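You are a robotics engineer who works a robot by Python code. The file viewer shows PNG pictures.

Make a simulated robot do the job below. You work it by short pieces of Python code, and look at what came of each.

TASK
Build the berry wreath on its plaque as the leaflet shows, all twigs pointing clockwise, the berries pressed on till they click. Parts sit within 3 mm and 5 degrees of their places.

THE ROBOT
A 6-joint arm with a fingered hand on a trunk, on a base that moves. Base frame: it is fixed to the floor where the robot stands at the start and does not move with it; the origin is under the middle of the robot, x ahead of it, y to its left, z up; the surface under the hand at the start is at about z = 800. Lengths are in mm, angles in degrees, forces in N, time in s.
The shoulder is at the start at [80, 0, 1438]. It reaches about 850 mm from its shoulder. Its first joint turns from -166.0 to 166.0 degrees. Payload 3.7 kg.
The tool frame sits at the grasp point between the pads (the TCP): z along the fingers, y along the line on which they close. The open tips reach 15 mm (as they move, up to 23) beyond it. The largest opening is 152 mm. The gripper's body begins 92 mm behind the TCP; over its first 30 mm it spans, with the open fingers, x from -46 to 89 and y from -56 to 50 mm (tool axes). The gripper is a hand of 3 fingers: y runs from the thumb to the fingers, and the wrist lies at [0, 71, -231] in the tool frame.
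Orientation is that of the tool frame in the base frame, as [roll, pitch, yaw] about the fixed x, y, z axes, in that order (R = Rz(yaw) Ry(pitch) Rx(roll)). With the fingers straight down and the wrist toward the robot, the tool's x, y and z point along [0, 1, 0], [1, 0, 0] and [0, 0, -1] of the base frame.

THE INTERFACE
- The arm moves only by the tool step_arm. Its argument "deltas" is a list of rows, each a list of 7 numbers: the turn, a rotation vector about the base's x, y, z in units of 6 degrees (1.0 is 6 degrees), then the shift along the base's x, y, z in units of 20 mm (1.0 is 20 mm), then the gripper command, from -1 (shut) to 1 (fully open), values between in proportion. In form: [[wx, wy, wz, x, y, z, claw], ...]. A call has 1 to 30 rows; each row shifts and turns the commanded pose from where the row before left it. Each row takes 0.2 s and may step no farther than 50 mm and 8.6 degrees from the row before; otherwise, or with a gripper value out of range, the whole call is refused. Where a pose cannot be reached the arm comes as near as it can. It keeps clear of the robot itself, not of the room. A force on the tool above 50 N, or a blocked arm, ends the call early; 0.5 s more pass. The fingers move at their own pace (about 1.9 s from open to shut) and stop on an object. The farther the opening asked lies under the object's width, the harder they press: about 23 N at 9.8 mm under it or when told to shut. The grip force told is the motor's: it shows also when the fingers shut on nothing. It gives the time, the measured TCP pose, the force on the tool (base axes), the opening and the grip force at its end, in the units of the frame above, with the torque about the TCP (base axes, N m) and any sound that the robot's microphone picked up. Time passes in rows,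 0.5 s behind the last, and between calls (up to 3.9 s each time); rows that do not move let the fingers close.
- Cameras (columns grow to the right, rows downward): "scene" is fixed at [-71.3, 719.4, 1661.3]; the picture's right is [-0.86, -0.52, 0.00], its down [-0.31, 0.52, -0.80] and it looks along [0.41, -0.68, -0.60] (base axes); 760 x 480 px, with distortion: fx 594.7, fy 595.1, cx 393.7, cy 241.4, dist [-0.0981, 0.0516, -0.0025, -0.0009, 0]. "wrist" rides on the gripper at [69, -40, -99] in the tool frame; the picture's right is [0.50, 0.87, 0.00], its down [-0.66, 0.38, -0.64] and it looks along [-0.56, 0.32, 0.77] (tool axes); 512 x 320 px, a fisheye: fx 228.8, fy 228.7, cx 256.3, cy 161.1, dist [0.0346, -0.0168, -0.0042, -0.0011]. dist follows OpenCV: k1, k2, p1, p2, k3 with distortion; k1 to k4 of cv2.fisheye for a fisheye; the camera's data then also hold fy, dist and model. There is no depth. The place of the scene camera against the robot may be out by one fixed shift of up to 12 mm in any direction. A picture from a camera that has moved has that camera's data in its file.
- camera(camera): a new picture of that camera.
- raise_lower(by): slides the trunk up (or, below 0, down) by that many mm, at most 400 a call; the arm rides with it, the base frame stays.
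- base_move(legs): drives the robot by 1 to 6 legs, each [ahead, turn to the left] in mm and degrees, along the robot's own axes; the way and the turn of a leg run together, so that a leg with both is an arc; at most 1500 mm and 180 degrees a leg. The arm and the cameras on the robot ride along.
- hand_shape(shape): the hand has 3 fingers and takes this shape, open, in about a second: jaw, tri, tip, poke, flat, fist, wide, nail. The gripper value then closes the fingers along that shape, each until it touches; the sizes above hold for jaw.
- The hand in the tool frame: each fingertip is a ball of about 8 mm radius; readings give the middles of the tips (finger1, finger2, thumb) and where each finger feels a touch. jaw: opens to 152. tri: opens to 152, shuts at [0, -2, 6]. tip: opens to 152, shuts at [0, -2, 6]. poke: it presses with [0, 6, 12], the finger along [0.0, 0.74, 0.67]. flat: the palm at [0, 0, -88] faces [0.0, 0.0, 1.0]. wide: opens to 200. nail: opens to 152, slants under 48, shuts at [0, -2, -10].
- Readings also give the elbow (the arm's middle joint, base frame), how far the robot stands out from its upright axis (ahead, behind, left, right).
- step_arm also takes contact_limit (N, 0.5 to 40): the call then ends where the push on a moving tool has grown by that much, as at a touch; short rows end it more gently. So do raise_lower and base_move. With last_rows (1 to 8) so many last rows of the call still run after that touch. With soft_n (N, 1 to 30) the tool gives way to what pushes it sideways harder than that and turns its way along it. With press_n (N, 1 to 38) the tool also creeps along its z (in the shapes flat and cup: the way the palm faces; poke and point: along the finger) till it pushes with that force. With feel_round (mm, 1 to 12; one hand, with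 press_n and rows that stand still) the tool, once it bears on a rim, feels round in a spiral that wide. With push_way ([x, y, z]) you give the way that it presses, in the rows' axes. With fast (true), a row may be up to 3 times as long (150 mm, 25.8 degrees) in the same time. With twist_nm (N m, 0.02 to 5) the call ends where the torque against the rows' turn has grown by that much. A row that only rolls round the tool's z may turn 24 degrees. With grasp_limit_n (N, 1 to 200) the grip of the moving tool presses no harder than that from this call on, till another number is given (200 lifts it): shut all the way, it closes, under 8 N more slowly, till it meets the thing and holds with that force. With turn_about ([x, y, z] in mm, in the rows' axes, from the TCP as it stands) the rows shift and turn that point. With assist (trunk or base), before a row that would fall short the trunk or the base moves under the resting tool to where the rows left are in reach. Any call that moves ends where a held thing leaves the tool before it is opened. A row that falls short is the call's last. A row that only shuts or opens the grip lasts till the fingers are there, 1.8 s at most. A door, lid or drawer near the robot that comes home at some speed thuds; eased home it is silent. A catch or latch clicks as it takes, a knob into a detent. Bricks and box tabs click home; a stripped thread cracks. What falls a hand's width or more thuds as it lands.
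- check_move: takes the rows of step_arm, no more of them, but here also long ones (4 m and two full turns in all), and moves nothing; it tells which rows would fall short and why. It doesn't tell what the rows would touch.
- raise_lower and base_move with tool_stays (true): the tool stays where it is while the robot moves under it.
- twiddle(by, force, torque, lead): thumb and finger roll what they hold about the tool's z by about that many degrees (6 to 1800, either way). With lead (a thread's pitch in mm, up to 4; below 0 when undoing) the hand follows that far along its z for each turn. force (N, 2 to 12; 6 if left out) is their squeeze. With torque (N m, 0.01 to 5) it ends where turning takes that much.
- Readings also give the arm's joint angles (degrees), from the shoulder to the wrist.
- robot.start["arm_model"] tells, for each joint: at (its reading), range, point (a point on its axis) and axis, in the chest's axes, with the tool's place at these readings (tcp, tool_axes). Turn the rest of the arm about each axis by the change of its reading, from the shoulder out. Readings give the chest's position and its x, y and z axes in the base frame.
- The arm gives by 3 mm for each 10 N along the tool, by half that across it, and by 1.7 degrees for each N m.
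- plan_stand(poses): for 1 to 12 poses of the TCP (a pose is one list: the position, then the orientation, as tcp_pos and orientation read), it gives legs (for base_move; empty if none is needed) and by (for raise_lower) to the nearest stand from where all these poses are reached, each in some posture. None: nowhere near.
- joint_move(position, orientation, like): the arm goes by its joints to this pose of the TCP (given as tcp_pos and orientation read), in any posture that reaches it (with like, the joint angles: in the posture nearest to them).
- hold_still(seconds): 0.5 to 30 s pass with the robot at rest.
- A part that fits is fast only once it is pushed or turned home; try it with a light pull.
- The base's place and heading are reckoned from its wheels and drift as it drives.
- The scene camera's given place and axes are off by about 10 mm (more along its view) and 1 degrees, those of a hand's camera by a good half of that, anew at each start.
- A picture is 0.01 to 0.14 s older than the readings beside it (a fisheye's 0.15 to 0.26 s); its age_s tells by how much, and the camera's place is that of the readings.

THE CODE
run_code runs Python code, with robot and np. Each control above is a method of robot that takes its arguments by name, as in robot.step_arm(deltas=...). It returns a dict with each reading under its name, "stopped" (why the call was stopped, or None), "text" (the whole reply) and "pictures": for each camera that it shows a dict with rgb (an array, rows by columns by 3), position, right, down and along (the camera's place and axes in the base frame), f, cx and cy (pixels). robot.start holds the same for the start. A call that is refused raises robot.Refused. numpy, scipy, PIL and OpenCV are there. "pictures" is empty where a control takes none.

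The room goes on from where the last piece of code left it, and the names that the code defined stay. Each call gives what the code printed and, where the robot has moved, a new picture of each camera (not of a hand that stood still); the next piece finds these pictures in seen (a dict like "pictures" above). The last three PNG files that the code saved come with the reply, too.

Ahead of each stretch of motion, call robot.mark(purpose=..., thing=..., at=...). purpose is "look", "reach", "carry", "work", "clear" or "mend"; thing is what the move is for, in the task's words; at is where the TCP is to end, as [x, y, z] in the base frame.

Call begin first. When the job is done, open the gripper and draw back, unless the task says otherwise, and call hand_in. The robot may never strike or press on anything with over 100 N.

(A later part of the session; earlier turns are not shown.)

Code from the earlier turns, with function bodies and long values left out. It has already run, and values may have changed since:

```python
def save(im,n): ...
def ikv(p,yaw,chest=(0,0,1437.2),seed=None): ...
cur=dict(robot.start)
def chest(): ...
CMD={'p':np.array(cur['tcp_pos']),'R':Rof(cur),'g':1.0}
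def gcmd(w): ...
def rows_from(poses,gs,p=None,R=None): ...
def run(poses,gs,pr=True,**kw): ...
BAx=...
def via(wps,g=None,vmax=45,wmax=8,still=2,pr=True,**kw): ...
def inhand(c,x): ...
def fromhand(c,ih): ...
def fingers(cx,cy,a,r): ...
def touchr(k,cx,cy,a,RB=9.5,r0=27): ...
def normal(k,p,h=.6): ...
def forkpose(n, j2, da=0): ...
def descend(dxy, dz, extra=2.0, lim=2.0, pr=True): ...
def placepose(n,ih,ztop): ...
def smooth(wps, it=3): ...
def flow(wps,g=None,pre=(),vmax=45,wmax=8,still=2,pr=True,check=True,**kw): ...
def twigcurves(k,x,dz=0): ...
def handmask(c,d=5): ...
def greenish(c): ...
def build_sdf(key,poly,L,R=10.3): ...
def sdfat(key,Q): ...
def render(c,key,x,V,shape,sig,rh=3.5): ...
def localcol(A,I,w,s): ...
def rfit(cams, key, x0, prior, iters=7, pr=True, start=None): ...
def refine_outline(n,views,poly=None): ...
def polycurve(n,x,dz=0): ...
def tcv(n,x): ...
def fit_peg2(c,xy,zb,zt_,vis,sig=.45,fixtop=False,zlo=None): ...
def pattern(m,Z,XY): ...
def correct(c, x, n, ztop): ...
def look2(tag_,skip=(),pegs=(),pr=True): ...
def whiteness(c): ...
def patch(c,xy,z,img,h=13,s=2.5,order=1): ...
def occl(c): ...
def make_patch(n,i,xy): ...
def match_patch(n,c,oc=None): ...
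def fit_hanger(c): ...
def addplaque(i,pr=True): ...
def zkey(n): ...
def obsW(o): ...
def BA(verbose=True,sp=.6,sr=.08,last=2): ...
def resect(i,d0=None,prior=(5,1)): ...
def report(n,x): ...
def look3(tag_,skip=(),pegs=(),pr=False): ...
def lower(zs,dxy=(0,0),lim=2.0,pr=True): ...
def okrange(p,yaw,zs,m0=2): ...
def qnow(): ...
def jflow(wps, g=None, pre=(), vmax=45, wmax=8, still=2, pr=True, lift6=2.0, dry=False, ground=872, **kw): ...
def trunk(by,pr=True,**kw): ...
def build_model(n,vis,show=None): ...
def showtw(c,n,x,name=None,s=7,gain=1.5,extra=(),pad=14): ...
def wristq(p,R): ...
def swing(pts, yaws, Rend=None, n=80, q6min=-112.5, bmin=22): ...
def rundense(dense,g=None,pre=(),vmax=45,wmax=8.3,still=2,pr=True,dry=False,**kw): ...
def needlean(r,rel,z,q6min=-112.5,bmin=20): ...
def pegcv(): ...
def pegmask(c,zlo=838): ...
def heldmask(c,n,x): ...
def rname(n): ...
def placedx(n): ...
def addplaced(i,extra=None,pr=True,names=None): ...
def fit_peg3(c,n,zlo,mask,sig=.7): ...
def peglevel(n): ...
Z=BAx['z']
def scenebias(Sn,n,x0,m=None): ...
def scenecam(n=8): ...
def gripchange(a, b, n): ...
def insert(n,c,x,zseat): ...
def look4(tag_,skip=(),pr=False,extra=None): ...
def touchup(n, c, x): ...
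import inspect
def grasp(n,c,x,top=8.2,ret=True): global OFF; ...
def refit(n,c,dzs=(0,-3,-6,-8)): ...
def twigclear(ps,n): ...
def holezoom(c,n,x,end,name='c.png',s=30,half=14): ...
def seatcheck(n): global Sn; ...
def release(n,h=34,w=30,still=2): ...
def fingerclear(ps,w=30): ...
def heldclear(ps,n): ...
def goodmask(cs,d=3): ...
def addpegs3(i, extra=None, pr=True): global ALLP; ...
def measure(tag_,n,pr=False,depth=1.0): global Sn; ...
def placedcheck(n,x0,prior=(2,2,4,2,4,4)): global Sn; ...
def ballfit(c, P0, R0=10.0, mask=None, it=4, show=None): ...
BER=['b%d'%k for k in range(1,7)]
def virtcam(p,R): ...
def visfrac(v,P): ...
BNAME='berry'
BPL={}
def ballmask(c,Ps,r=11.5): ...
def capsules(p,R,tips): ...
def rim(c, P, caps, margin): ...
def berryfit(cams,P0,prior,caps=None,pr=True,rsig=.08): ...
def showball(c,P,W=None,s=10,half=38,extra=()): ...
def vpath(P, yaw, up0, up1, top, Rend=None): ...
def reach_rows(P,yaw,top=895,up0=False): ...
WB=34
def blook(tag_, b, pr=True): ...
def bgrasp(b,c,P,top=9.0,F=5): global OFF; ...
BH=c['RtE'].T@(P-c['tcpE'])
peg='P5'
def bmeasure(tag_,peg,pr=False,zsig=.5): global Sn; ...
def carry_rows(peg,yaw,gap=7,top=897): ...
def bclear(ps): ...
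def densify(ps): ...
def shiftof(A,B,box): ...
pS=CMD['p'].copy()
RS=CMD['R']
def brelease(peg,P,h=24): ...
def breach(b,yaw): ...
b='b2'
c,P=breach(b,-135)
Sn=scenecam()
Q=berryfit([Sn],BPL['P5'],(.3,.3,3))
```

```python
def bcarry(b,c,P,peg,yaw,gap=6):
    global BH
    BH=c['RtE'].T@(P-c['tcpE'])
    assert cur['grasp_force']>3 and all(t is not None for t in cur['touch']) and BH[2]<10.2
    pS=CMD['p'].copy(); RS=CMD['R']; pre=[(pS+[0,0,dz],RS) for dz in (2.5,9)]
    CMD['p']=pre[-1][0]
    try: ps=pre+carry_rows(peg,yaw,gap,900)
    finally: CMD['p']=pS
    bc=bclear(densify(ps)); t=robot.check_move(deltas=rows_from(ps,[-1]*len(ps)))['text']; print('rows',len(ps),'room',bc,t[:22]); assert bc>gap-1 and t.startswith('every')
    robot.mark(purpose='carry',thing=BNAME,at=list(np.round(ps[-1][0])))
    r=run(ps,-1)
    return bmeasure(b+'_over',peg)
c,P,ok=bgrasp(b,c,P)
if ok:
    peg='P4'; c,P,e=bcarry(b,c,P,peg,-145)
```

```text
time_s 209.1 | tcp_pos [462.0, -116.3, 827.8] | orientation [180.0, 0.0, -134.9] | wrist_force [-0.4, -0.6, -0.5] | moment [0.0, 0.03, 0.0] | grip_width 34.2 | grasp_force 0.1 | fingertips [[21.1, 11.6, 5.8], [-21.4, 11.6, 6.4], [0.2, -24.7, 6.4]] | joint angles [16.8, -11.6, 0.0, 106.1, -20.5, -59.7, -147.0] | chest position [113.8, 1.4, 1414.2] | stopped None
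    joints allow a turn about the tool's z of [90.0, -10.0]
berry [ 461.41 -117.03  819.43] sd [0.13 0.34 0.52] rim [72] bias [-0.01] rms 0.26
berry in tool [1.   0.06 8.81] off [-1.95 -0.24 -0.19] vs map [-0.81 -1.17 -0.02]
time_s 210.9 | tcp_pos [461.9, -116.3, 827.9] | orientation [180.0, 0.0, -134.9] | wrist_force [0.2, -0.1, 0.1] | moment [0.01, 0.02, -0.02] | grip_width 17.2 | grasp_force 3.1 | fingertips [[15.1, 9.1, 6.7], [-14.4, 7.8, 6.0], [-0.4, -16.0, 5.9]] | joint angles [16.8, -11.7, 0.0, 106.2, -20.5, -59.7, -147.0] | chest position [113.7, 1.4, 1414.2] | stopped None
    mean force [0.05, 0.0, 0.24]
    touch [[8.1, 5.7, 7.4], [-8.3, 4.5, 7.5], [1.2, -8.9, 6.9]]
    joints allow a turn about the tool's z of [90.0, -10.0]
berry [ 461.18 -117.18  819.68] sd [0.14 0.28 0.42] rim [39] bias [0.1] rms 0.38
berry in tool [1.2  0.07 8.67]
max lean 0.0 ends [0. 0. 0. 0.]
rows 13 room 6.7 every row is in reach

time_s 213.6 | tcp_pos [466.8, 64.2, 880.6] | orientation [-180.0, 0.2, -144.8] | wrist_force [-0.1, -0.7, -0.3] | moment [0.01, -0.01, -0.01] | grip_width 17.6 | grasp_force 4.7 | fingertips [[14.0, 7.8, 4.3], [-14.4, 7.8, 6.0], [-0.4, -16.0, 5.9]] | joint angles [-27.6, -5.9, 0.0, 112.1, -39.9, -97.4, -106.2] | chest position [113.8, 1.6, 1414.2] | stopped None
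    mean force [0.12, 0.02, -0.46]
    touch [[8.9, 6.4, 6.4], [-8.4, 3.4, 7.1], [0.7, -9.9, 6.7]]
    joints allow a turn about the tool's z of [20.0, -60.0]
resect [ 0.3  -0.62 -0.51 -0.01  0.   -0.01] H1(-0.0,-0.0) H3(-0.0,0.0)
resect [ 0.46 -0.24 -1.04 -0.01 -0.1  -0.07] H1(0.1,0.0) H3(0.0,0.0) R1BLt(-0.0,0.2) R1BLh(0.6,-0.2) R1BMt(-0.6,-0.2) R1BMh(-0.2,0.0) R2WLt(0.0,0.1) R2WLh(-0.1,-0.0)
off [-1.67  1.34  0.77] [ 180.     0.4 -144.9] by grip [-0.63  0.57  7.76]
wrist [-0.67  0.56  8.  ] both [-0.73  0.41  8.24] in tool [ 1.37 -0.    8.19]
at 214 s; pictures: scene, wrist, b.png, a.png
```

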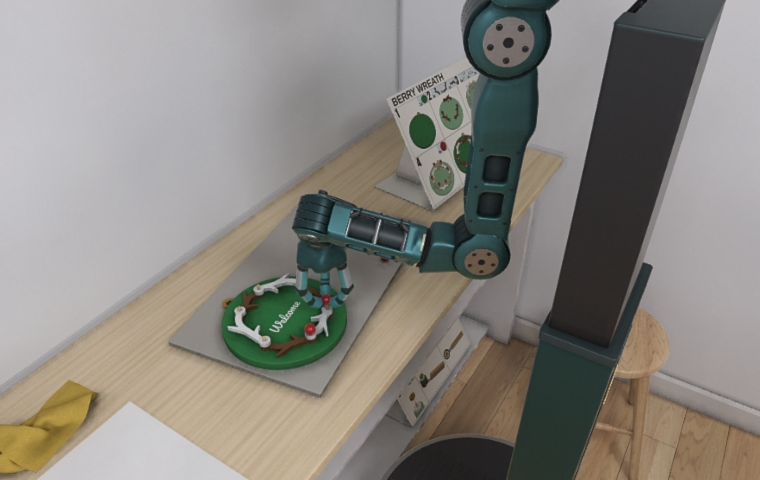

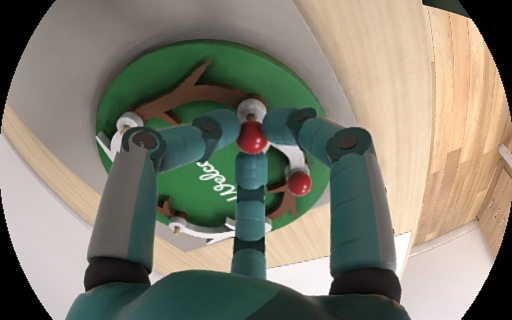

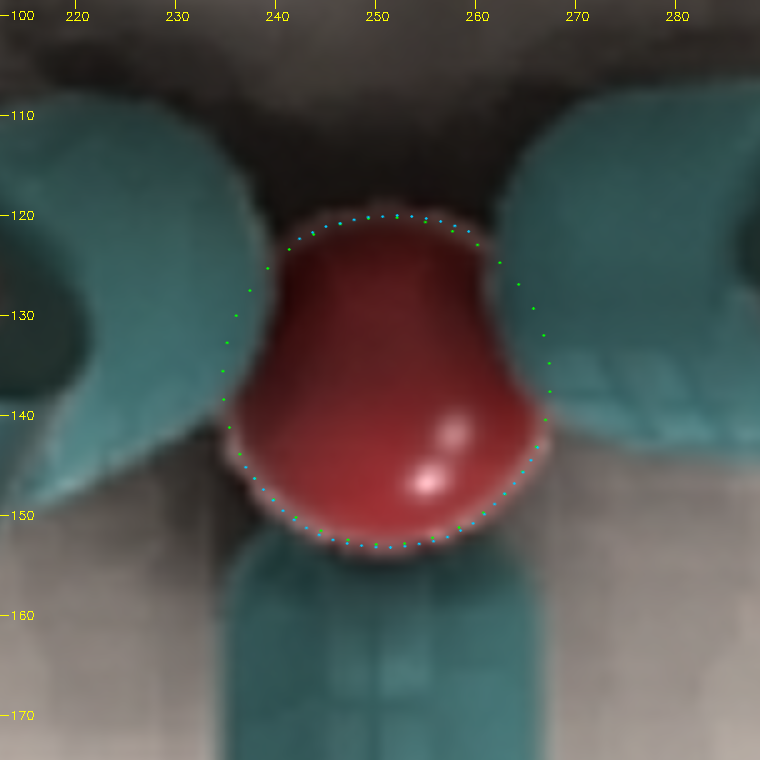

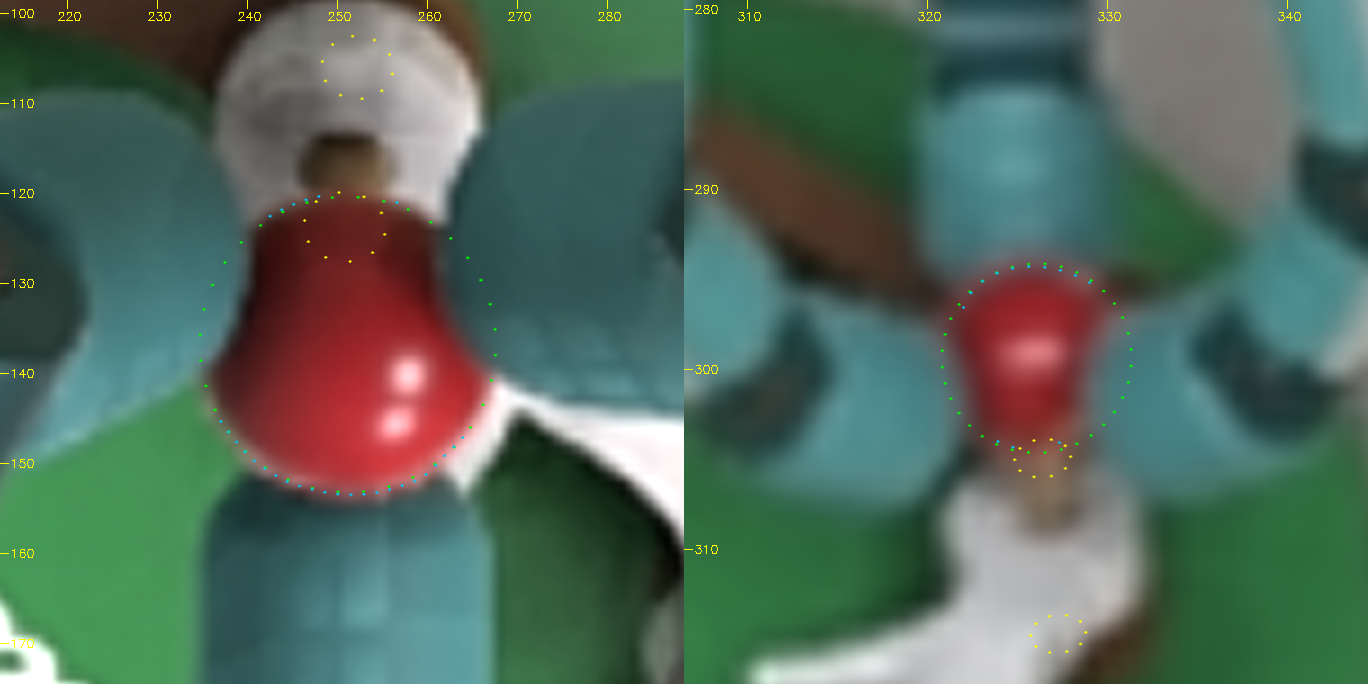

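```python
def btrim(b,peg,e,gap=2.0,gain=.6):
    global BH
    r=via([(CMD['p']+np.r_[-e[:2]*gain,-(e[2]-gap)],CMD['R'])],vmax=3.5,wmax=1,still=3)
    return bmeasure(b+'_near',peg,False)
def bpress(b,peg,e):
    g=e[2]; seat=g+7.1
    robot.mark(purpose='work',thing=BNAME,at=list(np.round(CMD['p']-[0,0,seat])))
    zs=[max(.5,g-.6),g+.3,g+1.3,g+2.8,g+4.5,g+6,seat,seat+1,seat+2,seat+3,seat+3.8,seat+4.4,seat+4.4,seat+4.4]
    r=lower(zs,-e[:2]*.4,lim=7); heard=r.get('heard')
    c,P,e2=bmeasure(b+'_home',peg,False,1.5)
    return c,P,e2,heard,r
def bpull(b,peg,r):
    F=(r.get('mean force') or r['wrist_force'])[2]; up=(max(F,0)+1.8)/1.27; pS=CMD['p'].copy(); RS=CMD['R']
    r=run([(pS+[0,0,dz],RS) for dz in (up*.6,up,up,up,up)],-1)
    c,P,e2=bmeasure(b+'_pull',peg,False,2)
    return c,P,e2,r['mean force'][2]
c,P,e=btrim(b,peg,e)
if np.hypot(*e[:2])<.6:
    c,P,e,heard,r=bpress(b,peg,e); print('heard',heard)
```

```text
time_s 214.9 | tcp_pos [467.3, 63.3, 874.1] | orientation [179.9, 0.3, -144.7] | wrist_force [-0.7, 0.0, -0.6] | moment [-0.03, 0.03, 0.01] | grip_width 17.6 | grasp_force 5.3 | fingertips [[14.0, 7.8, 4.3], [-14.4, 7.8, 6.0], [-0.4, -16.0, 5.9]] | joint angles [-27.4, -5.9, 0.0, 110.8, -39.7, -96.2, -105.4] | chest position [113.8, 1.4, 1414.2] | stopped None
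    mean force [0.0, 0.08, -0.32]
    touch [[9.9, 6.0, 5.8], [-7.9, 3.7, 7.0], [1.3, -9.6, 6.1]]
    joints allow a turn about the tool's z of [30.0, -60.0]
resect [-0.   -0.06 -0.05 -0.01 -0.    0.02] H1(0.1,-0.1) H3(-0.1,0.1)
resect [ 0.13  0.3  -0.51 -0.05 -0.11 -0.04] H1(0.1,-0.0) H3(-0.1,0.1) R1BLt(-0.0,0.3) R1BLh(0.4,-0.2) R1BMt(-0.2,-0.1) R1BMh(-0.4,-0.0)
off [-1.23  1.65  0.54] [-180.     0.4 -144.8] by grip [0.26 0.63 1.29]
wrist [0.12 0.51 1.55] both [-0.01  0.24  1.99] in tool [ 1.64 -0.1   7.96]
time_s 218.1 | tcp_pos [466.6, 62.6, 863.6] | orientation [-180.0, 0.3, -144.7] | wrist_force [-0.4, -0.6, 2.0] | moment [0.01, 0.07, 0.02] | grip_width 18.9 | grasp_force 4.5 | fingertips [[15.3, 8.4, 5.1], [-12.9, 7.9, 5.7], [0.1, -16.3, 5.2]] | joint angles [-27.3, -6.2, 0.0, 108.8, -39.6, -94.4, -104.0] | chest position [113.3, 1.3, 1414.1] | stopped stopped in row 13: the force on the tool changed by as much as was asked; the commanded pose now lies on the row's line, as far along as the tool got
    touch [[9.1, 6.8, 5.4], [-8.3, 3.9, 7.4], [1.7, -10.3, 5.9]]
    joints allow a turn about the tool's z of [30.0, -60.0]
    heard snap
    stopped in row 13 the force on the tool changed by as much as was asked; the commanded pose now lies on the row's line, as far along as the tool got
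resect [ 0.88 -0.47 -0.18 -0.01 -0.   -0.01] H1(-0.0,-0.0) H3(-0.0,0.0)
resect [ 1.2   0.02 -0.67 -0.04 -0.05 -0.06] H1(0.1,-0.0) H3(0.0,0.0) R1BLt(-0.1,0.2) R1BLh(0.6,-0.3) R1BMt(-0.1,-0.3) R1BMh(-0.3,-0.0) R2WSt(-0.1,-0.0) R2WSh(-0.1,0.3)
off [-1.34  1.02  0.82] [-180.     0.4 -144.8] by grip [ 0.16 -0.1  -8.93]
wrist [-0.26 -0.42 -7.44] both [-0.33 -0.58 -7.18] in tool [ 1.86 -0.05  6.92]
heard snap
at 218 s; pictures: scene, wrist, a.png
```

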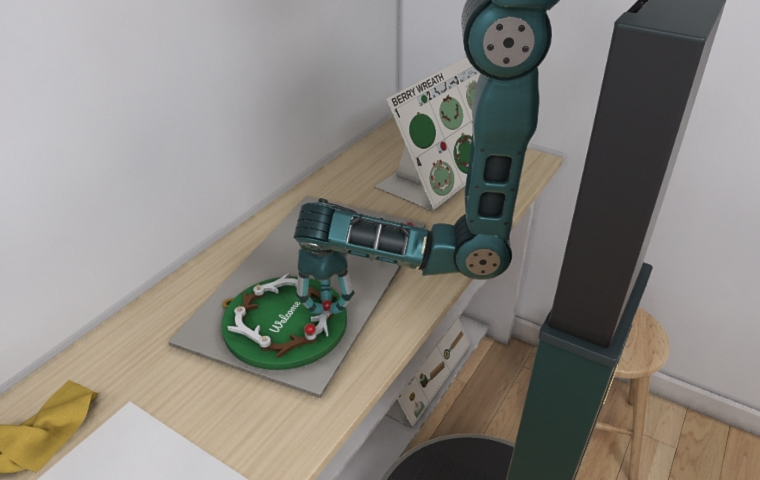

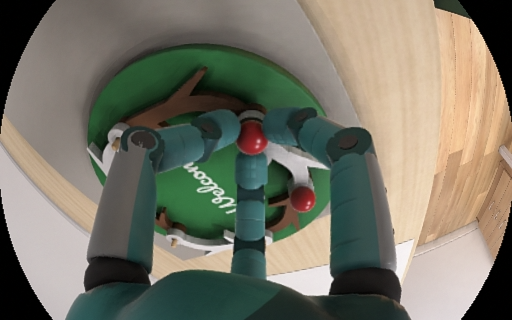

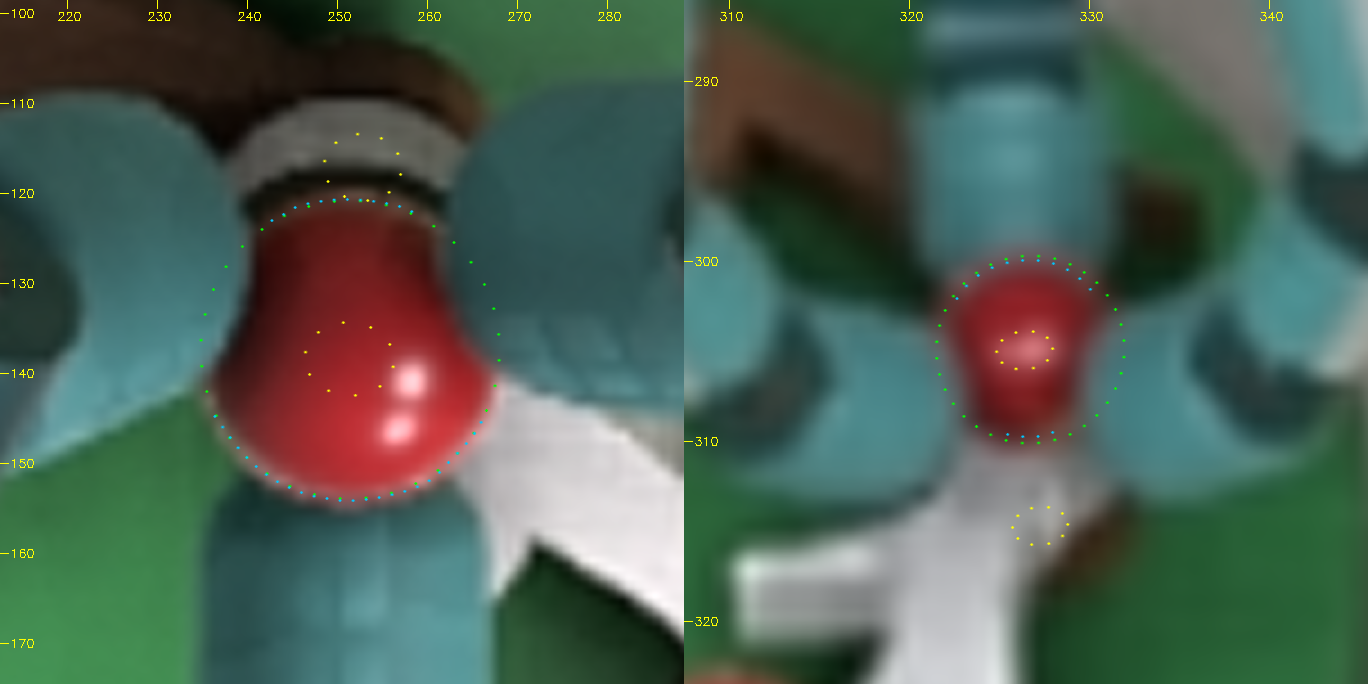

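```python
c,P,e,F=bpull(b,peg,r); print('pull',F)
if F<-.7 and e[2]<-6.4:
    r=brelease(peg,P); b='b3'; c,P=breach(b,-142)
```

```text
time_s 219.6 | tcp_pos [466.8, 62.3, 864.3] | orientation [179.9, 0.3, -144.7] | wrist_force [-0.9, -0.9, -0.8] | moment [-0.02, -0.01, 0.02] | grip_width 17.9 | grasp_force 4.0 | fingertips [[15.3, 8.4, 5.1], [-13.7, 8.4, 6.3], [-0.4, -15.3, 5.8]] | joint angles [-27.3, -6.2, 0.0, 109.1, -39.6, -94.6, -104.2] | chest position [113.7, 1.3, 1414.1] | stopped None
    mean force [-0.64, -0.62, -0.78]
    touch [[8.3, 6.3, 7.1], [-7.8, 3.8, 7.5], [1.9, -10.5, 7.1]]
    joints allow a turn about the tool's z of [30.0, -60.0]
resect [ 0.21  0.82  0.83  0.   -0.01  0.01] H1(0.0,-0.0) H3(-0.0,0.0)
resect [ 0.33  1.08  0.59 -0.04 -0.05 -0.03] H1(0.1,0.0) H3(-0.0,0.0) R1BLt(-0.0,0.2) R1BLh(0.4,-0.4) R1BMt(-0.0,-0.2) R1BMh(-0.3,-0.1) R2WSt(-0.1,0.1) R2WSh(-0.1,0.2)
off [-1.29  1.12 -0.83] [-180.     0.3 -144.8] by grip [ 0.19  0.   -7.58]
wrist [-0.49 -0.64 -6.98] both [-0.43 -0.59 -7.06] in tool [ 2.05 -0.06  8.13]
pull -0.78
time_s 221.8 | tcp_pos [468.3, 62.2, 888.7] | orientation [-180.0, 0.3, -144.8] | wrist_force [-0.6, -0.2, 1.3] | moment [-0.01, -0.01, 0.03] | grip_width 33.9 | grasp_force 0.1 | fingertips [[22.0, 13.0, 6.1], [-21.9, 12.8, 5.7], [0.2, -25.4, 5.9]] | joint angles [-27.1, -5.5, 0.0, 113.8, -40.0, -98.6, -107.8] | chest position [113.7, 1.4, 1414.2] | stopped None
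    joints allow a turn about the tool's z of [20.0, -60.0]
max lean 0.0 ends [0. 0. 0. 0.]
rows 13 room to berries 5.7 pegs [ 17.1 819. ] q end [  25.   -6.    0.  103.  -20.  -61. -148.] every row is in reach

time_s 224.5 | tcp_pos [472.5, -163.9, 833.8] | orientation [-179.9, 0.4, -142.1] | wrist_force [-0.2, -0.1, 0.4] | moment [-0.02, 0.0, 0.01] | grip_width 33.9 | grasp_force 0.1 | fingertips [[22.0, 13.0, 6.1], [-21.9, 12.8, 5.7], [0.2, -25.4, 5.9]] | joint angles [24.7, -6.7, 0.0, 103.0, -19.4, -60.7, -148.5] | chest position [113.8, 1.3, 1414.2] | stopped None
    mean force [0.14, 0.31, 0.11]
    joints allow a turn about the tool's z of [90.0, -10.0]
berry [ 472.24 -164.24  819.37] sd [0.16 0.32 0.53] rim [72] bias [-0.02] rms 0.26
berry in tool [ 1.62  0.47 14.31] off [-0.73  0.28 -0.76] vs map [-0.4  -1.1  -0.08]
at 225 s; pictures: scene, wrist, a.png
```

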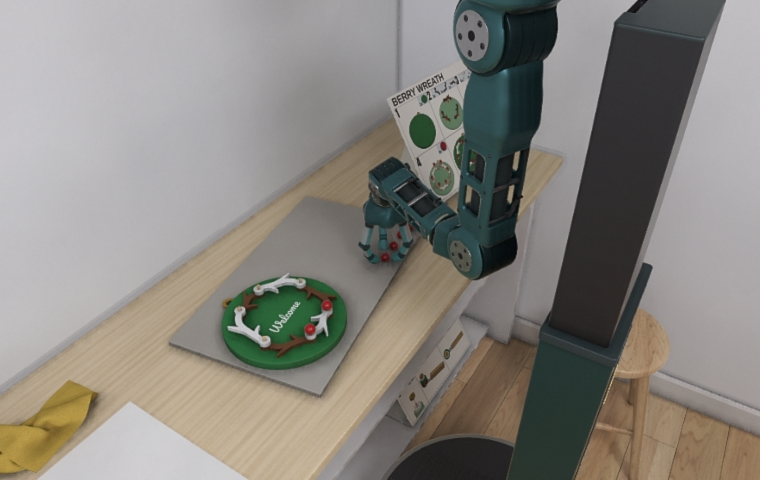

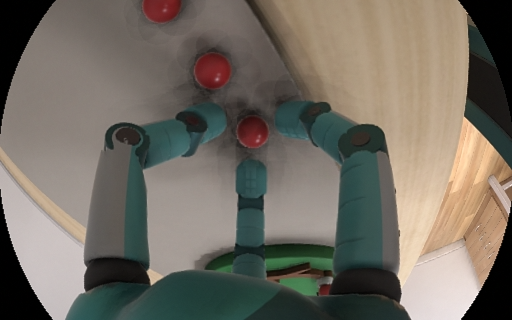

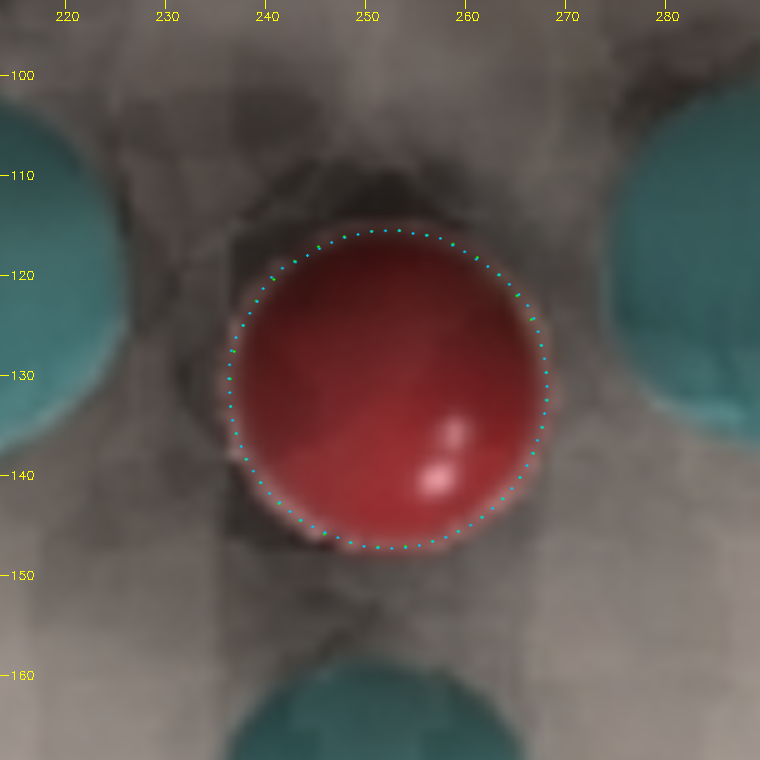

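```python
src=inspect.getsource(bgrasp).replace("d=P-c['tcpE'];","d=P-c['tcpE']-c['RtE']@np.array([.9,.2,0]);").replace("np.hypot(*q[:2])>1.6","np.hypot(q[0]-.9,q[1]-.2)>1.6"); exec(src)
src=inspect.getsource(bpull).replace("+1.8)/1.27","+2.8)/1.27"); exec(src)
c,P,ok=bgrasp(b,c,P)
if ok:
    peg='P3'; c,P,e=bcarry(b,c,P,peg,-132,5.5)
```

```text
time_s 225.5 | tcp_pos [471.9, -163.3, 828.2] | orientation [-179.9, 0.4, -142.1] | wrist_force [-0.6, -0.2, -0.2] | moment [-0.02, -0.01, -0.02] | grip_width 33.9 | grasp_force 0.1 | fingertips [[22.0, 13.0, 6.1], [-21.9, 12.8, 5.7], [0.2, -25.4, 5.9]] | joint angles [24.8, -6.9, 0.0, 101.9, -19.6, -59.6, -148.1] | chest position [113.8, 1.4, 1414.2] | stopped None
    joints allow a turn about the tool's z of [90.0, -10.0]
berry [ 471.18 -164.02  819.12] sd [0.22 0.43 0.7 ] rim [72] bias [-0.12] rms 0.37
berry in tool [ 1.56 -0.66  9.32] off [-2.02  1.49 -0.7 ] vs map [-1.46 -0.88 -0.34]
time_s 227.5 | tcp_pos [471.9, -163.2, 828.2] | orientation [-179.9, 0.4, -142.1] | wrist_force [0.0, 1.1, -0.4] | moment [-0.04, -0.02, 0.01] | grip_width 16.5 | grasp_force 5.3 | fingertips [[13.5, 7.4, 6.4], [-14.5, 8.6, 5.6], [0.2, -16.0, 5.4]] | joint angles [24.8, -6.9, 0.0, 101.9, -19.6, -59.6, -148.1] | chest position [113.8, 1.4, 1414.2] | stopped None
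    mean force [-0.11, 0.08, 0.12]
    touch [[8.3, 4.2, 7.1], [-10.0, 4.8, 7.3], [0.2, -10.9, 6.9]]
    joints allow a turn about the tool's z of [90.0, -10.0]
berry [ 472.26 -162.61  819.31] sd [0.18 0.29 0.44] rim [34] bias [0.08] rms 0.35
berry in tool [-0.08 -0.29  9.15]
max lean 0.0 ends [0. 0. 0. 0.]
rows 14 room 6.6 every row is in reach

time_s 230.8 | tcp_pos [557.7, 27.9, 878.7] | orientation [-179.9, 0.2, -132.0] | wrist_force [0.0, 0.3, -1.1] | moment [-0.02, 0.02, -0.01] | grip_width 16.5 | grasp_force 5.3 | fingertips [[13.7, 7.8, 6.0], [-14.5, 8.6, 5.6], [0.2, -16.0, 5.4]] | joint angles [-13.4, 3.9, 0.0, 100.9, -32.4, -80.8, -126.1] | chest position [113.8, 1.3, 1414.2] | stopped None
    mean force [0.31, -0.06, 0.02]
    touch [[7.9, 3.6, 7.2], [-8.6, 5.2, 6.9], [0.4, -10.6, 6.6]]
    joints allow a turn about the tool's z of [60.0, -40.0]
resect [ 1.16 -0.28 -0.32 -0.   -0.01 -0.01] H1(-0.0,0.0) H3(0.0,-0.0)
resect [ 1.06 -0.19 -0.1  -0.11  0.01 -0.08] H1(-0.0,-0.0) H3(-0.0,-0.1) R1BSt(0.1,-0.1) R1BSh(0.0,-0.4) R1BLt(-0.2,0.1) R1BLh(0.2,-0.2) R2WMt(-0.3,0.1) R2WMh(0.3,0.5) R2WLt(-0.1,0.1) R2WLh(-0.1,0.0)
off [-1.61  1.33 -0.19] [-179.8    0.2 -132. ] by grip [-0.57  0.53  6.31]
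wrist [-0.66  0.2   6.49] both [-0.68  0.19  6.49] in tool [ 0.24 -0.43  8.97]
at 231 s; pictures: scene, wrist, b.png, a.png
```

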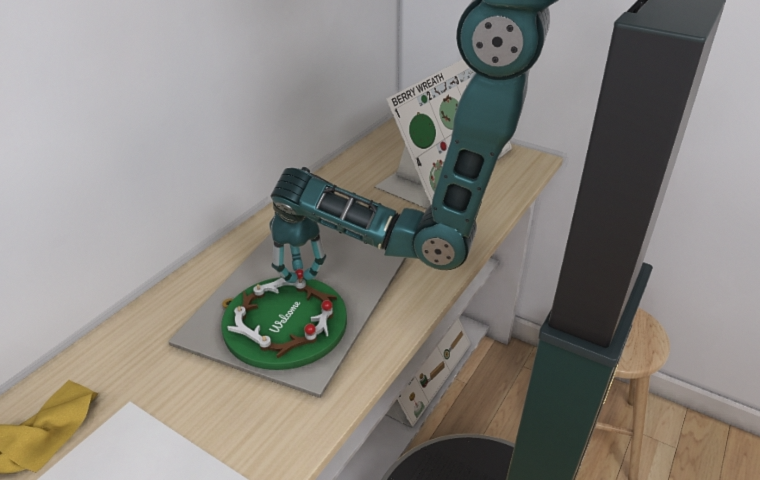

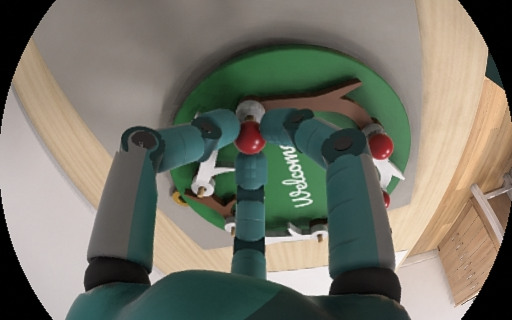

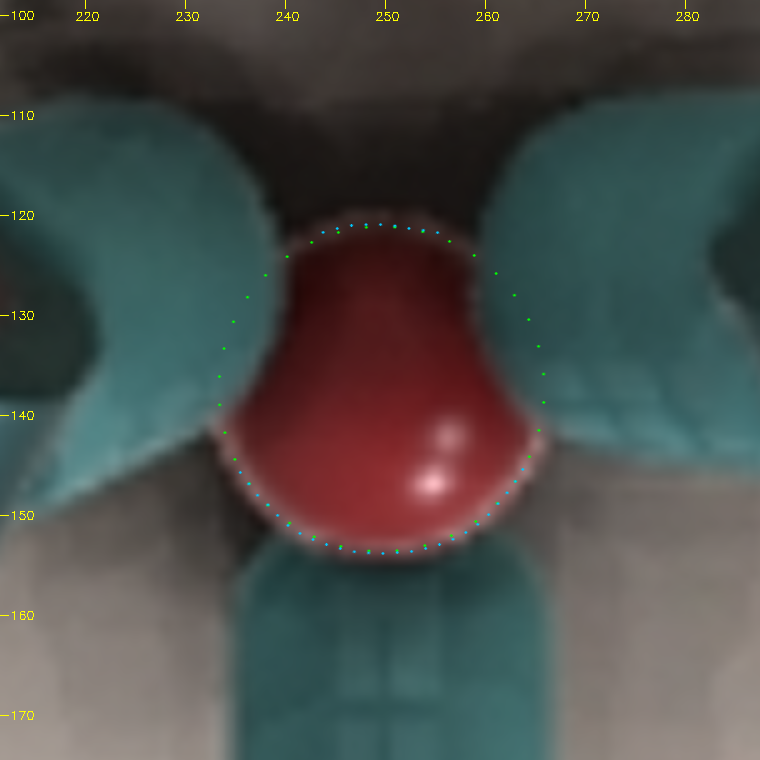

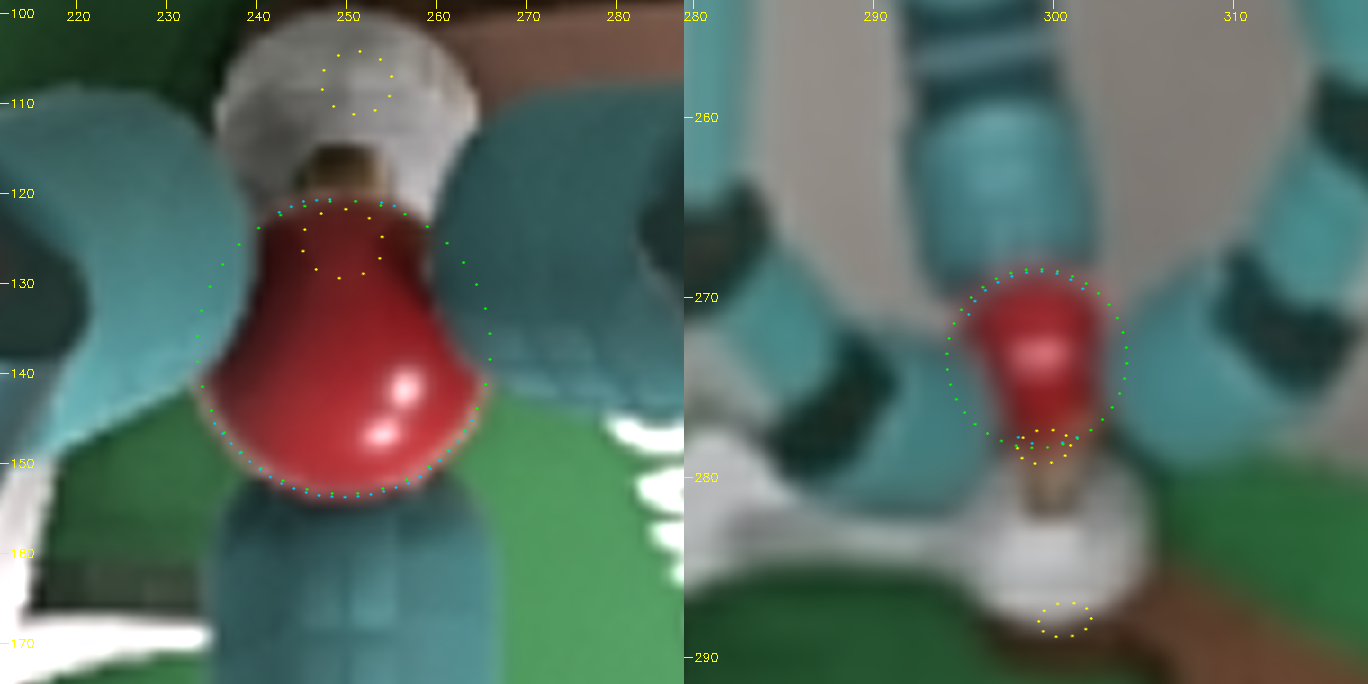

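```python
EB=np.array([-.25,-.3,0])
c,P,e=btrim(b,peg,e-EB); e=e-EB
if np.hypot(*e[:2])<.7:
    c,P,e,heard,r=bpress(b,peg,e); print('heard',heard)
```

```text
time_s 232.5 | tcp_pos [558.7, 25.7, 874.0] | orientation [-179.9, 0.2, -132.0] | wrist_force [0.3, 0.3, 0.1] | moment [0.0, 0.01, 0.02] | grip_width 16.5 | grasp_force 5.1 | fingertips [[13.7, 7.8, 6.0], [-14.5, 8.6, 5.6], [0.2, -16.0, 5.4]] | joint angles [-13.3, 3.9, 0.0, 100.0, -32.4, -79.9, -125.8] | chest position [113.8, 1.4, 1414.2] | stopped None
    mean force [-0.01, -0.06, -0.04]
    touch [[9.3, 4.7, 7.1], [-6.9, 4.5, 7.6], [0.5, -9.3, 7.7]]
    joints allow a turn about the tool's z of [60.0, -40.0]
resect [ 0.11  1.06  0.3  -0.   -0.   -0.02] H1(-0.0,-0.0) H2(0.0,0.0) H3(-0.0,0.0)
resect [ 0.1   1.14  0.48 -0.12  0.03 -0.03] H1(-0.0,-0.0) H2(-0.0,-0.0) H3(-0.0,0.0) R1BSt(0.2,-0.1) R1BSh(-0.1,-0.4) R1BLt(-0.2,0.1) R1BLh(0.1,-0.1) R2WMt(-0.2,0.1) R2WMh(0.3,0.4)
off [-1.36  0.69  0.16] [-179.8    0.1 -132. ] by grip [-0.06 -0.4   2.17]
wrist [-0.36 -0.72  2.37] both [-0.33 -0.59  2.18] in tool [ 0.24 -0.21  9.14]
time_s 235.8 | tcp_pos [558.6, 26.2, 863.8] | orientation [-179.8, 0.3, -132.1] | wrist_force [-0.8, -0.4, 7.2] | moment [0.0, 0.01, 0.01] | grip_width 17.3 | grasp_force 4.3 | fingertips [[13.7, 7.8, 6.0], [-14.5, 8.6, 5.6], [0.2, -16.0, 5.4]] | joint angles [-13.3, 3.9, 0.0, 97.5, -32.7, -77.8, -124.3] | chest position [112.8, -0.1, 1414.9] | stopped None
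    mean force [-1.35, -0.34, 6.4]
    touch [[9.4, 5.7, 6.6], [-9.0, 5.3, 6.6], [0.7, -9.9, 5.3]]
    joints allow a turn about the tool's z of [60.0, -40.0]
    heard snap
resect [ 0.95  0.32 -0.21 -0.01 -0.01  0.03] H1(0.1,-0.0) H2(-0.1,0.1) H3(0.0,-0.0)
resect [ 0.88  0.26  0.15 -0.16 -0.    0.02] H1(0.0,0.0) H2(-0.2,0.0) H3(-0.1,-0.0) R1BSt(0.2,-0.1) R1BSh(-0.1,-0.4) R1BLt(-0.1,0.2) R1BLh(0.3,-0.3) R2WMt(-0.3,-0.0) R2WMh(0.4,0.5)
off [-1.    0.88  2.94] [-179.7    0.2 -132.1] by grip [ 0.36 -0.1  -8.72]
wrist [-0.23 -0.65 -6.87] both [-0.16 -0.47 -7.14] in tool [ 0.53 -0.16  7.56]
heard snap
at 236 s; pictures: scene, wrist, a.png
```

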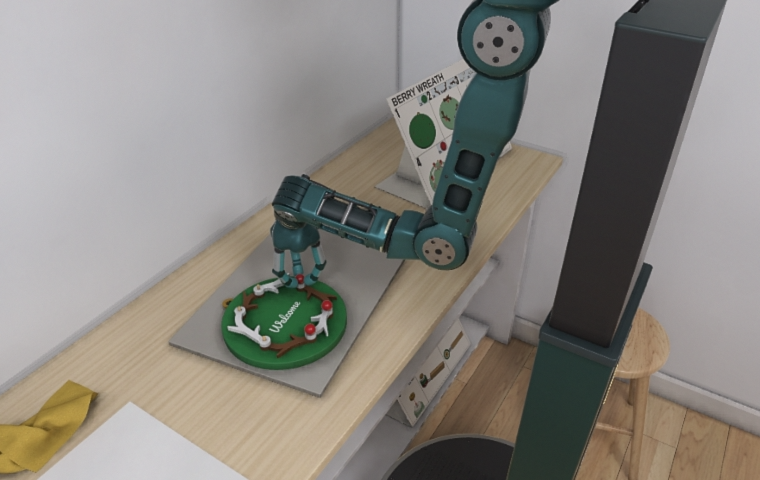

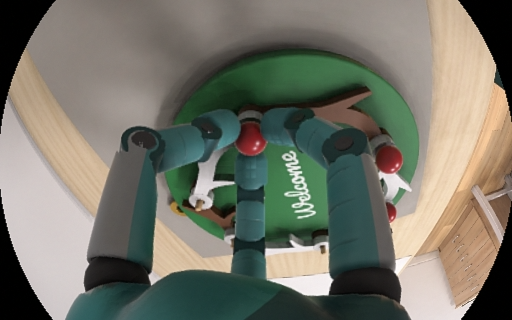

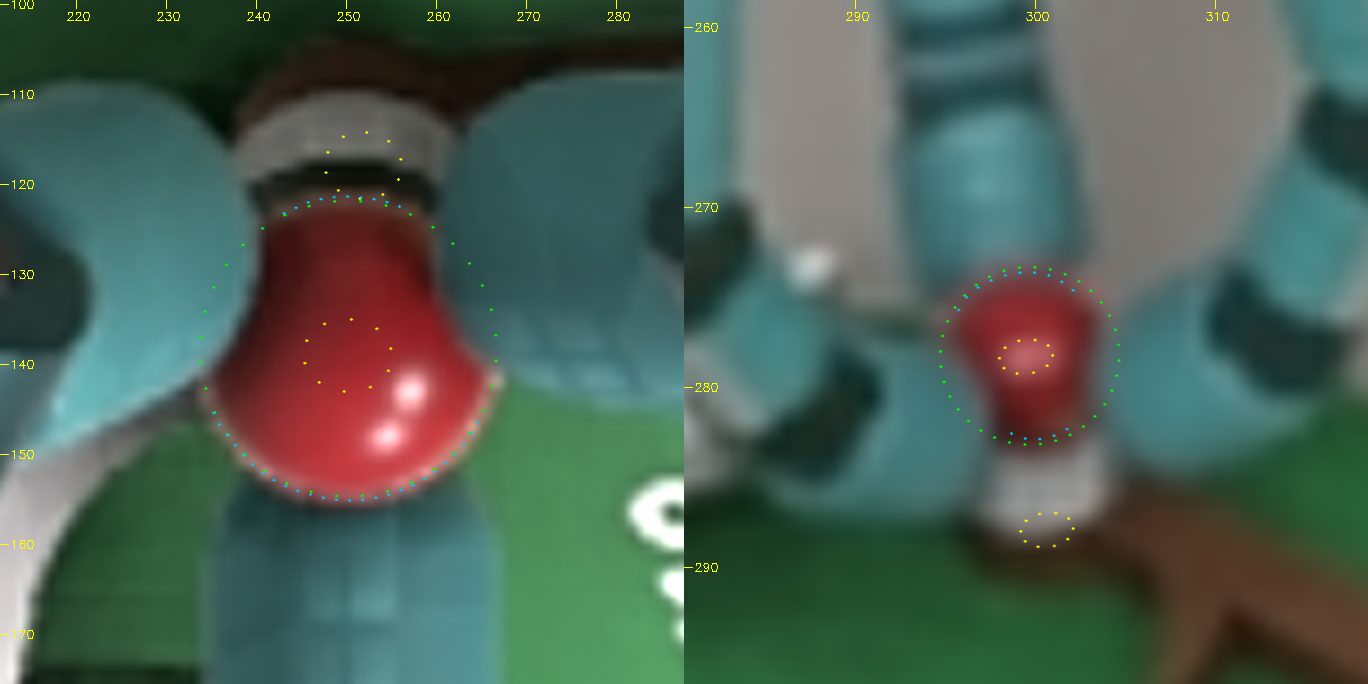

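```python
def bpull(b,peg,r):
    F=(r.get('mean force') or r['wrist_force'])[2]; up=max(F,0)/1.5+2.2; pS=CMD['p'].copy(); RS=CMD['R']
    r=run([(pS+[0,0,dz],RS) for dz in (up*.6,up,up,up,up)],-1)
    c,P,e2=bmeasure(b+'_pull',peg,False,2)
    return c,P,e2,r['mean force'][2]
c,P,e,F=bpull(b,peg,r); print('pull',F)
if F<-.7 and e[2]<-6.4:
    r=brelease(peg,P); b='b4'; c,P=breach(b,-146)
```

```text
time_s 237.3 | tcp_pos [558.8, 27.4, 866.4] | orientation [-179.9, 0.2, -132.0] | wrist_force [-0.2, 0.3, -0.6] | moment [-0.02, -0.02, -0.01] | grip_width 17.1 | grasp_force 4.9 | fingertips [[13.7, 7.8, 6.0], [-14.5, 8.6, 5.6], [-0.2, -14.4, 5.4]] | joint angles [-13.3, 3.8, 0.0, 98.4, -32.6, -78.6, -124.9] | chest position [113.9, -0.7, 1415.3] | stopped None
    mean force [0.11, -0.21, -0.99]
    touch [[8.6, 3.4, 8.2], [-7.8, 4.8, 8.7], [0.2, -8.8, 7.3]]
    joints allow a turn about the tool's z of [60.0, -40.0]
resect [ 0.65 -0.39 -0.17 -0.   -0.    0.04] H1(0.1,0.0) H2(-0.1,0.0) H3(-0.0,-0.0)
resect [ 0.52 -0.71  0.38 -0.14  0.   -0.02] H1(0.1,0.0) H2(-0.2,0.0) H3(-0.1,-0.0) R1BSt(0.1,-0.1) R1BSh(-0.2,-0.3) R1BLt(0.1,0.1) R1BLh(0.2,-0.3) R2WMt(-0.3,-0.0) R2WMh(0.2,0.6)
off [-0.95  0.78 -0.26] [-179.8    0.1 -132. ] by grip [ 0.38 -0.2  -5.46]
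wrist [-0.38 -1.27 -5.9 ] both [-0.14 -0.53 -7.04] in tool [ 0.52 -0.12 10.72]
pull -0.99
time_s 239.6 | tcp_pos [559.2, 26.9, 888.9] | orientation [-179.9, 0.2, -132.0] | wrist_force [-0.9, 0.6, -0.1] | moment [0.01, -0.01, -0.01] | grip_width 32.8 | grasp_force 0.1 | fingertips [[22.0, 13.1, 6.2], [-21.4, 11.1, 6.0], [0.2, -25.2, 6.1]] | joint angles [-13.3, 4.4, 0.0, 102.8, -32.1, -82.7, -127.5] | chest position [113.9, -0.7, 1415.2] | stopped None
    joints allow a turn about the tool's z of [50.0, -40.0]
max lean 0.0 ends [0. 0. 0. 0.]
rows 13 room to berries 5.6 pegs [ 16. 819.] q end [  31.   -2.    0.   97.  -18.  -60. -151.] every row is in reach

time_s 242.3 | tcp_pos [478.7, -208.6, 833.8] | orientation [-180.0, 0.3, -145.6] | wrist_force [0.3, 0.0, 0.4] | moment [0.01, 0.0, -0.04] | grip_width 33.3 | grasp_force 0.1 | fingertips [[22.0, 13.1, 6.2], [-21.1, 12.3, 5.9], [0.2, -25.2, 6.1]] | joint angles [31.7, -2.0, 0.0, 98.0, -17.3, -59.6, -152.2] | chest position [113.9, -0.8, 1415.3] | stopped None
    mean force [0.47, 0.46, -0.36]
    joints allow a turn about the tool's z of [100.0, -10.0]
berry [ 477.31 -209.53  819.71] sd [0.2  0.35 0.61] rim [72] bias [0.06] rms 0.32
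berry in tool [ 1.57  0.23 14.69] off [-0.65  0.48 -0.04] vs map [-0.19 -0.96  0.25]
at 242 s; pictures: scene, wrist, a.png
```

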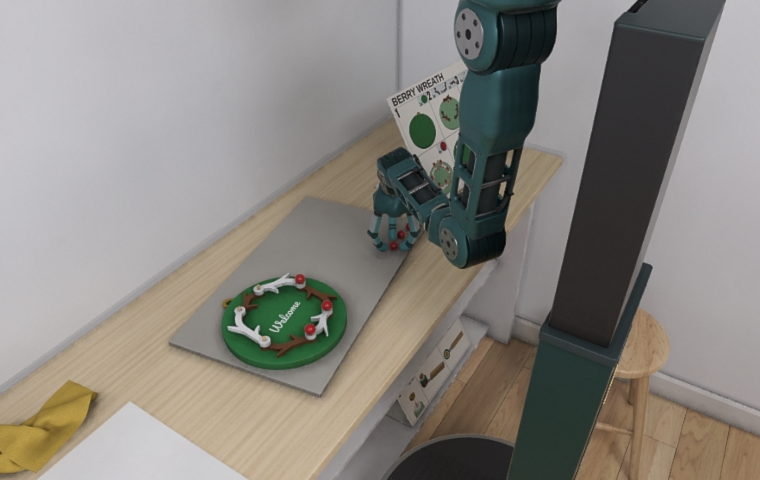

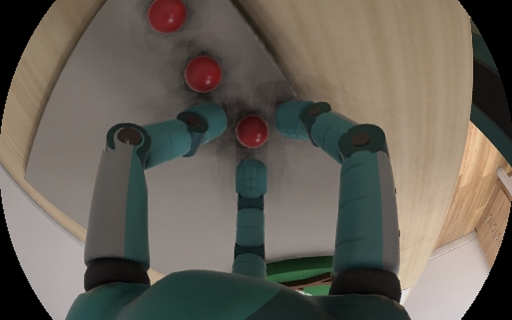

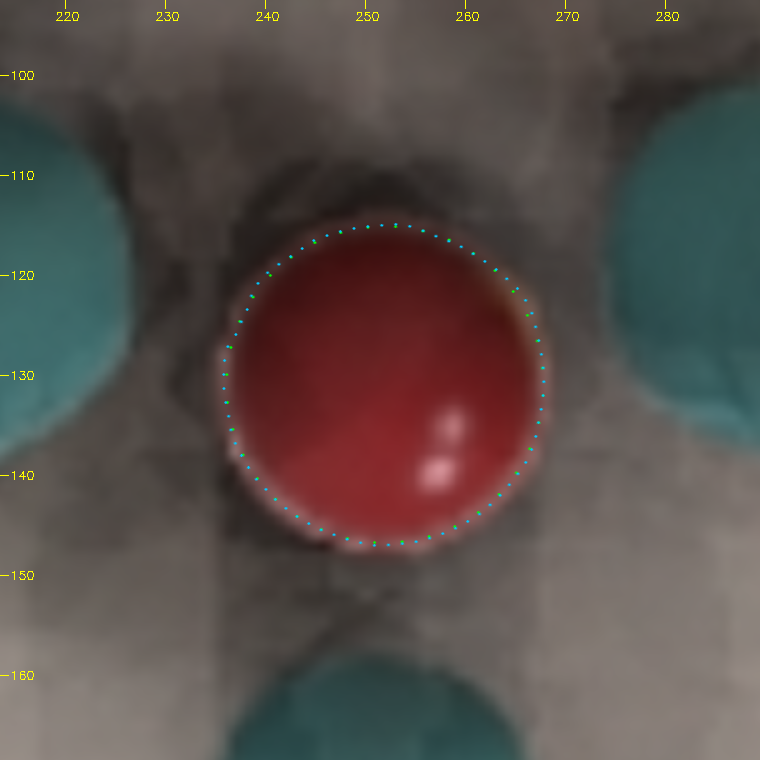

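```python
c,P,ok=bgrasp(b,c,P)
if ok:
    peg='P2'; c,P,e=bcarry(b,c,P,peg,-148,5.5)
```

```text
time_s 243.4 | tcp_pos [478.0, -208.4, 827.6] | orientation [-180.0, 0.3, -145.6] | wrist_force [-0.7, 0.5, -0.2] | moment [0.0, -0.01, -0.04] | grip_width 33.3 | grasp_force 0.1 | fingertips [[22.0, 13.1, 6.2], [-21.1, 12.3, 5.9], [0.2, -25.2, 6.1]] | joint angles [31.7, -2.0, 0.0, 96.7, -17.5, -58.3, -151.7] | chest position [114.0, -0.8, 1415.3] | stopped None
    joints allow a turn about the tool's z of [100.0, -10.0]
berry [ 476.96 -209.2   819.35] sd [0.19 0.32 0.53] rim [72] bias [-0.02] rms 0.22
berry in tool [ 1.45 -0.36  8.42] off [-1.02  1.48 -0.98] vs map [-0.54 -0.63 -0.11]
time_s 245.4 | tcp_pos [477.6, -208.1, 827.5] | orientation [-180.0, 0.3, -145.6] | wrist_force [0.0, -0.4, 0.6] | moment [-0.01, -0.01, 0.01] | grip_width 16.3 | grasp_force 4.6 | fingertips [[13.9, 6.8, 5.2], [-15.2, 9.2, 6.5], [-0.2, -15.2, 6.7]] | joint angles [31.7, -2.1, 0.0, 96.8, -17.5, -58.4, -151.7] | chest position [113.8, -0.7, 1415.3] | stopped None
    mean force [-0.06, 0.0, 0.51]
    touch [[8.6, 5.4, 6.8], [-9.7, 5.4, 7.2], [-0.4, -8.8, 6.5]]
    joints allow a turn about the tool's z of [100.0, -10.0]
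berry [ 477.48 -206.98  819.44] sd [0.19 0.29 0.44] rim [34] bias [0.07] rms 0.33
berry in tool [-0.41  0.73  8.25]
max lean 0.0 ends [0. 0. 0. 0.]
rows 17 room 5.8 every row is in reach

time_s 248.9 | tcp_pos [620.1, 87.2, 877.4] | orientation [-180.0, 0.1, -147.8] | wrist_force [0.2, 1.0, 0.0] | moment [-0.01, 0.0, 0.01] | grip_width 16.6 | grasp_force 4.7 | fingertips [[13.9, 6.8, 5.2], [-13.9, 8.2, 6.2], [-0.4, -15.8, 6.1]] | joint angles [-20.6, 20.2, 0.0, 77.9, -39.0, -88.7, -103.9] | chest position [114.1, -0.4, 1415.3] | stopped None
    mean force [0.29, 0.12, -0.03]
    touch [[8.7, 4.7, 6.9], [-8.9, 4.3, 6.5], [-0.1, -9.0, 7.2]]
    joints allow a turn about the tool's z of [60.0, -60.0]
resect [ 1.03 -0.14  0.82  0.01  0.   -0.01] H2(-0.0,-0.1) H3(-0.0,0.1)
resect [ 1.08 -0.14  0.95 -0.08 -0.   -0.02] H2(0.0,-0.1) H3(0.0,0.1) R1BMt(-0.2,-0.1) R1BMh(-0.2,0.0) R2WMt(-0.0,-0.0) R2WMh(-0.0,0.2) R2WSt(0.3,-0.1) R2WSh(0.1,-0.0)
off [ 0.04  1.22 -0.02] [-179.9    0.1 -147.8] by grip [1.06 0.43 6.48]
wrist [0.81 0.11 6.63] both [0.91 0.25 6.37] in tool [-0.19  0.66  8.36]
at 249 s; pictures: scene, wrist, b.png, a.png
```

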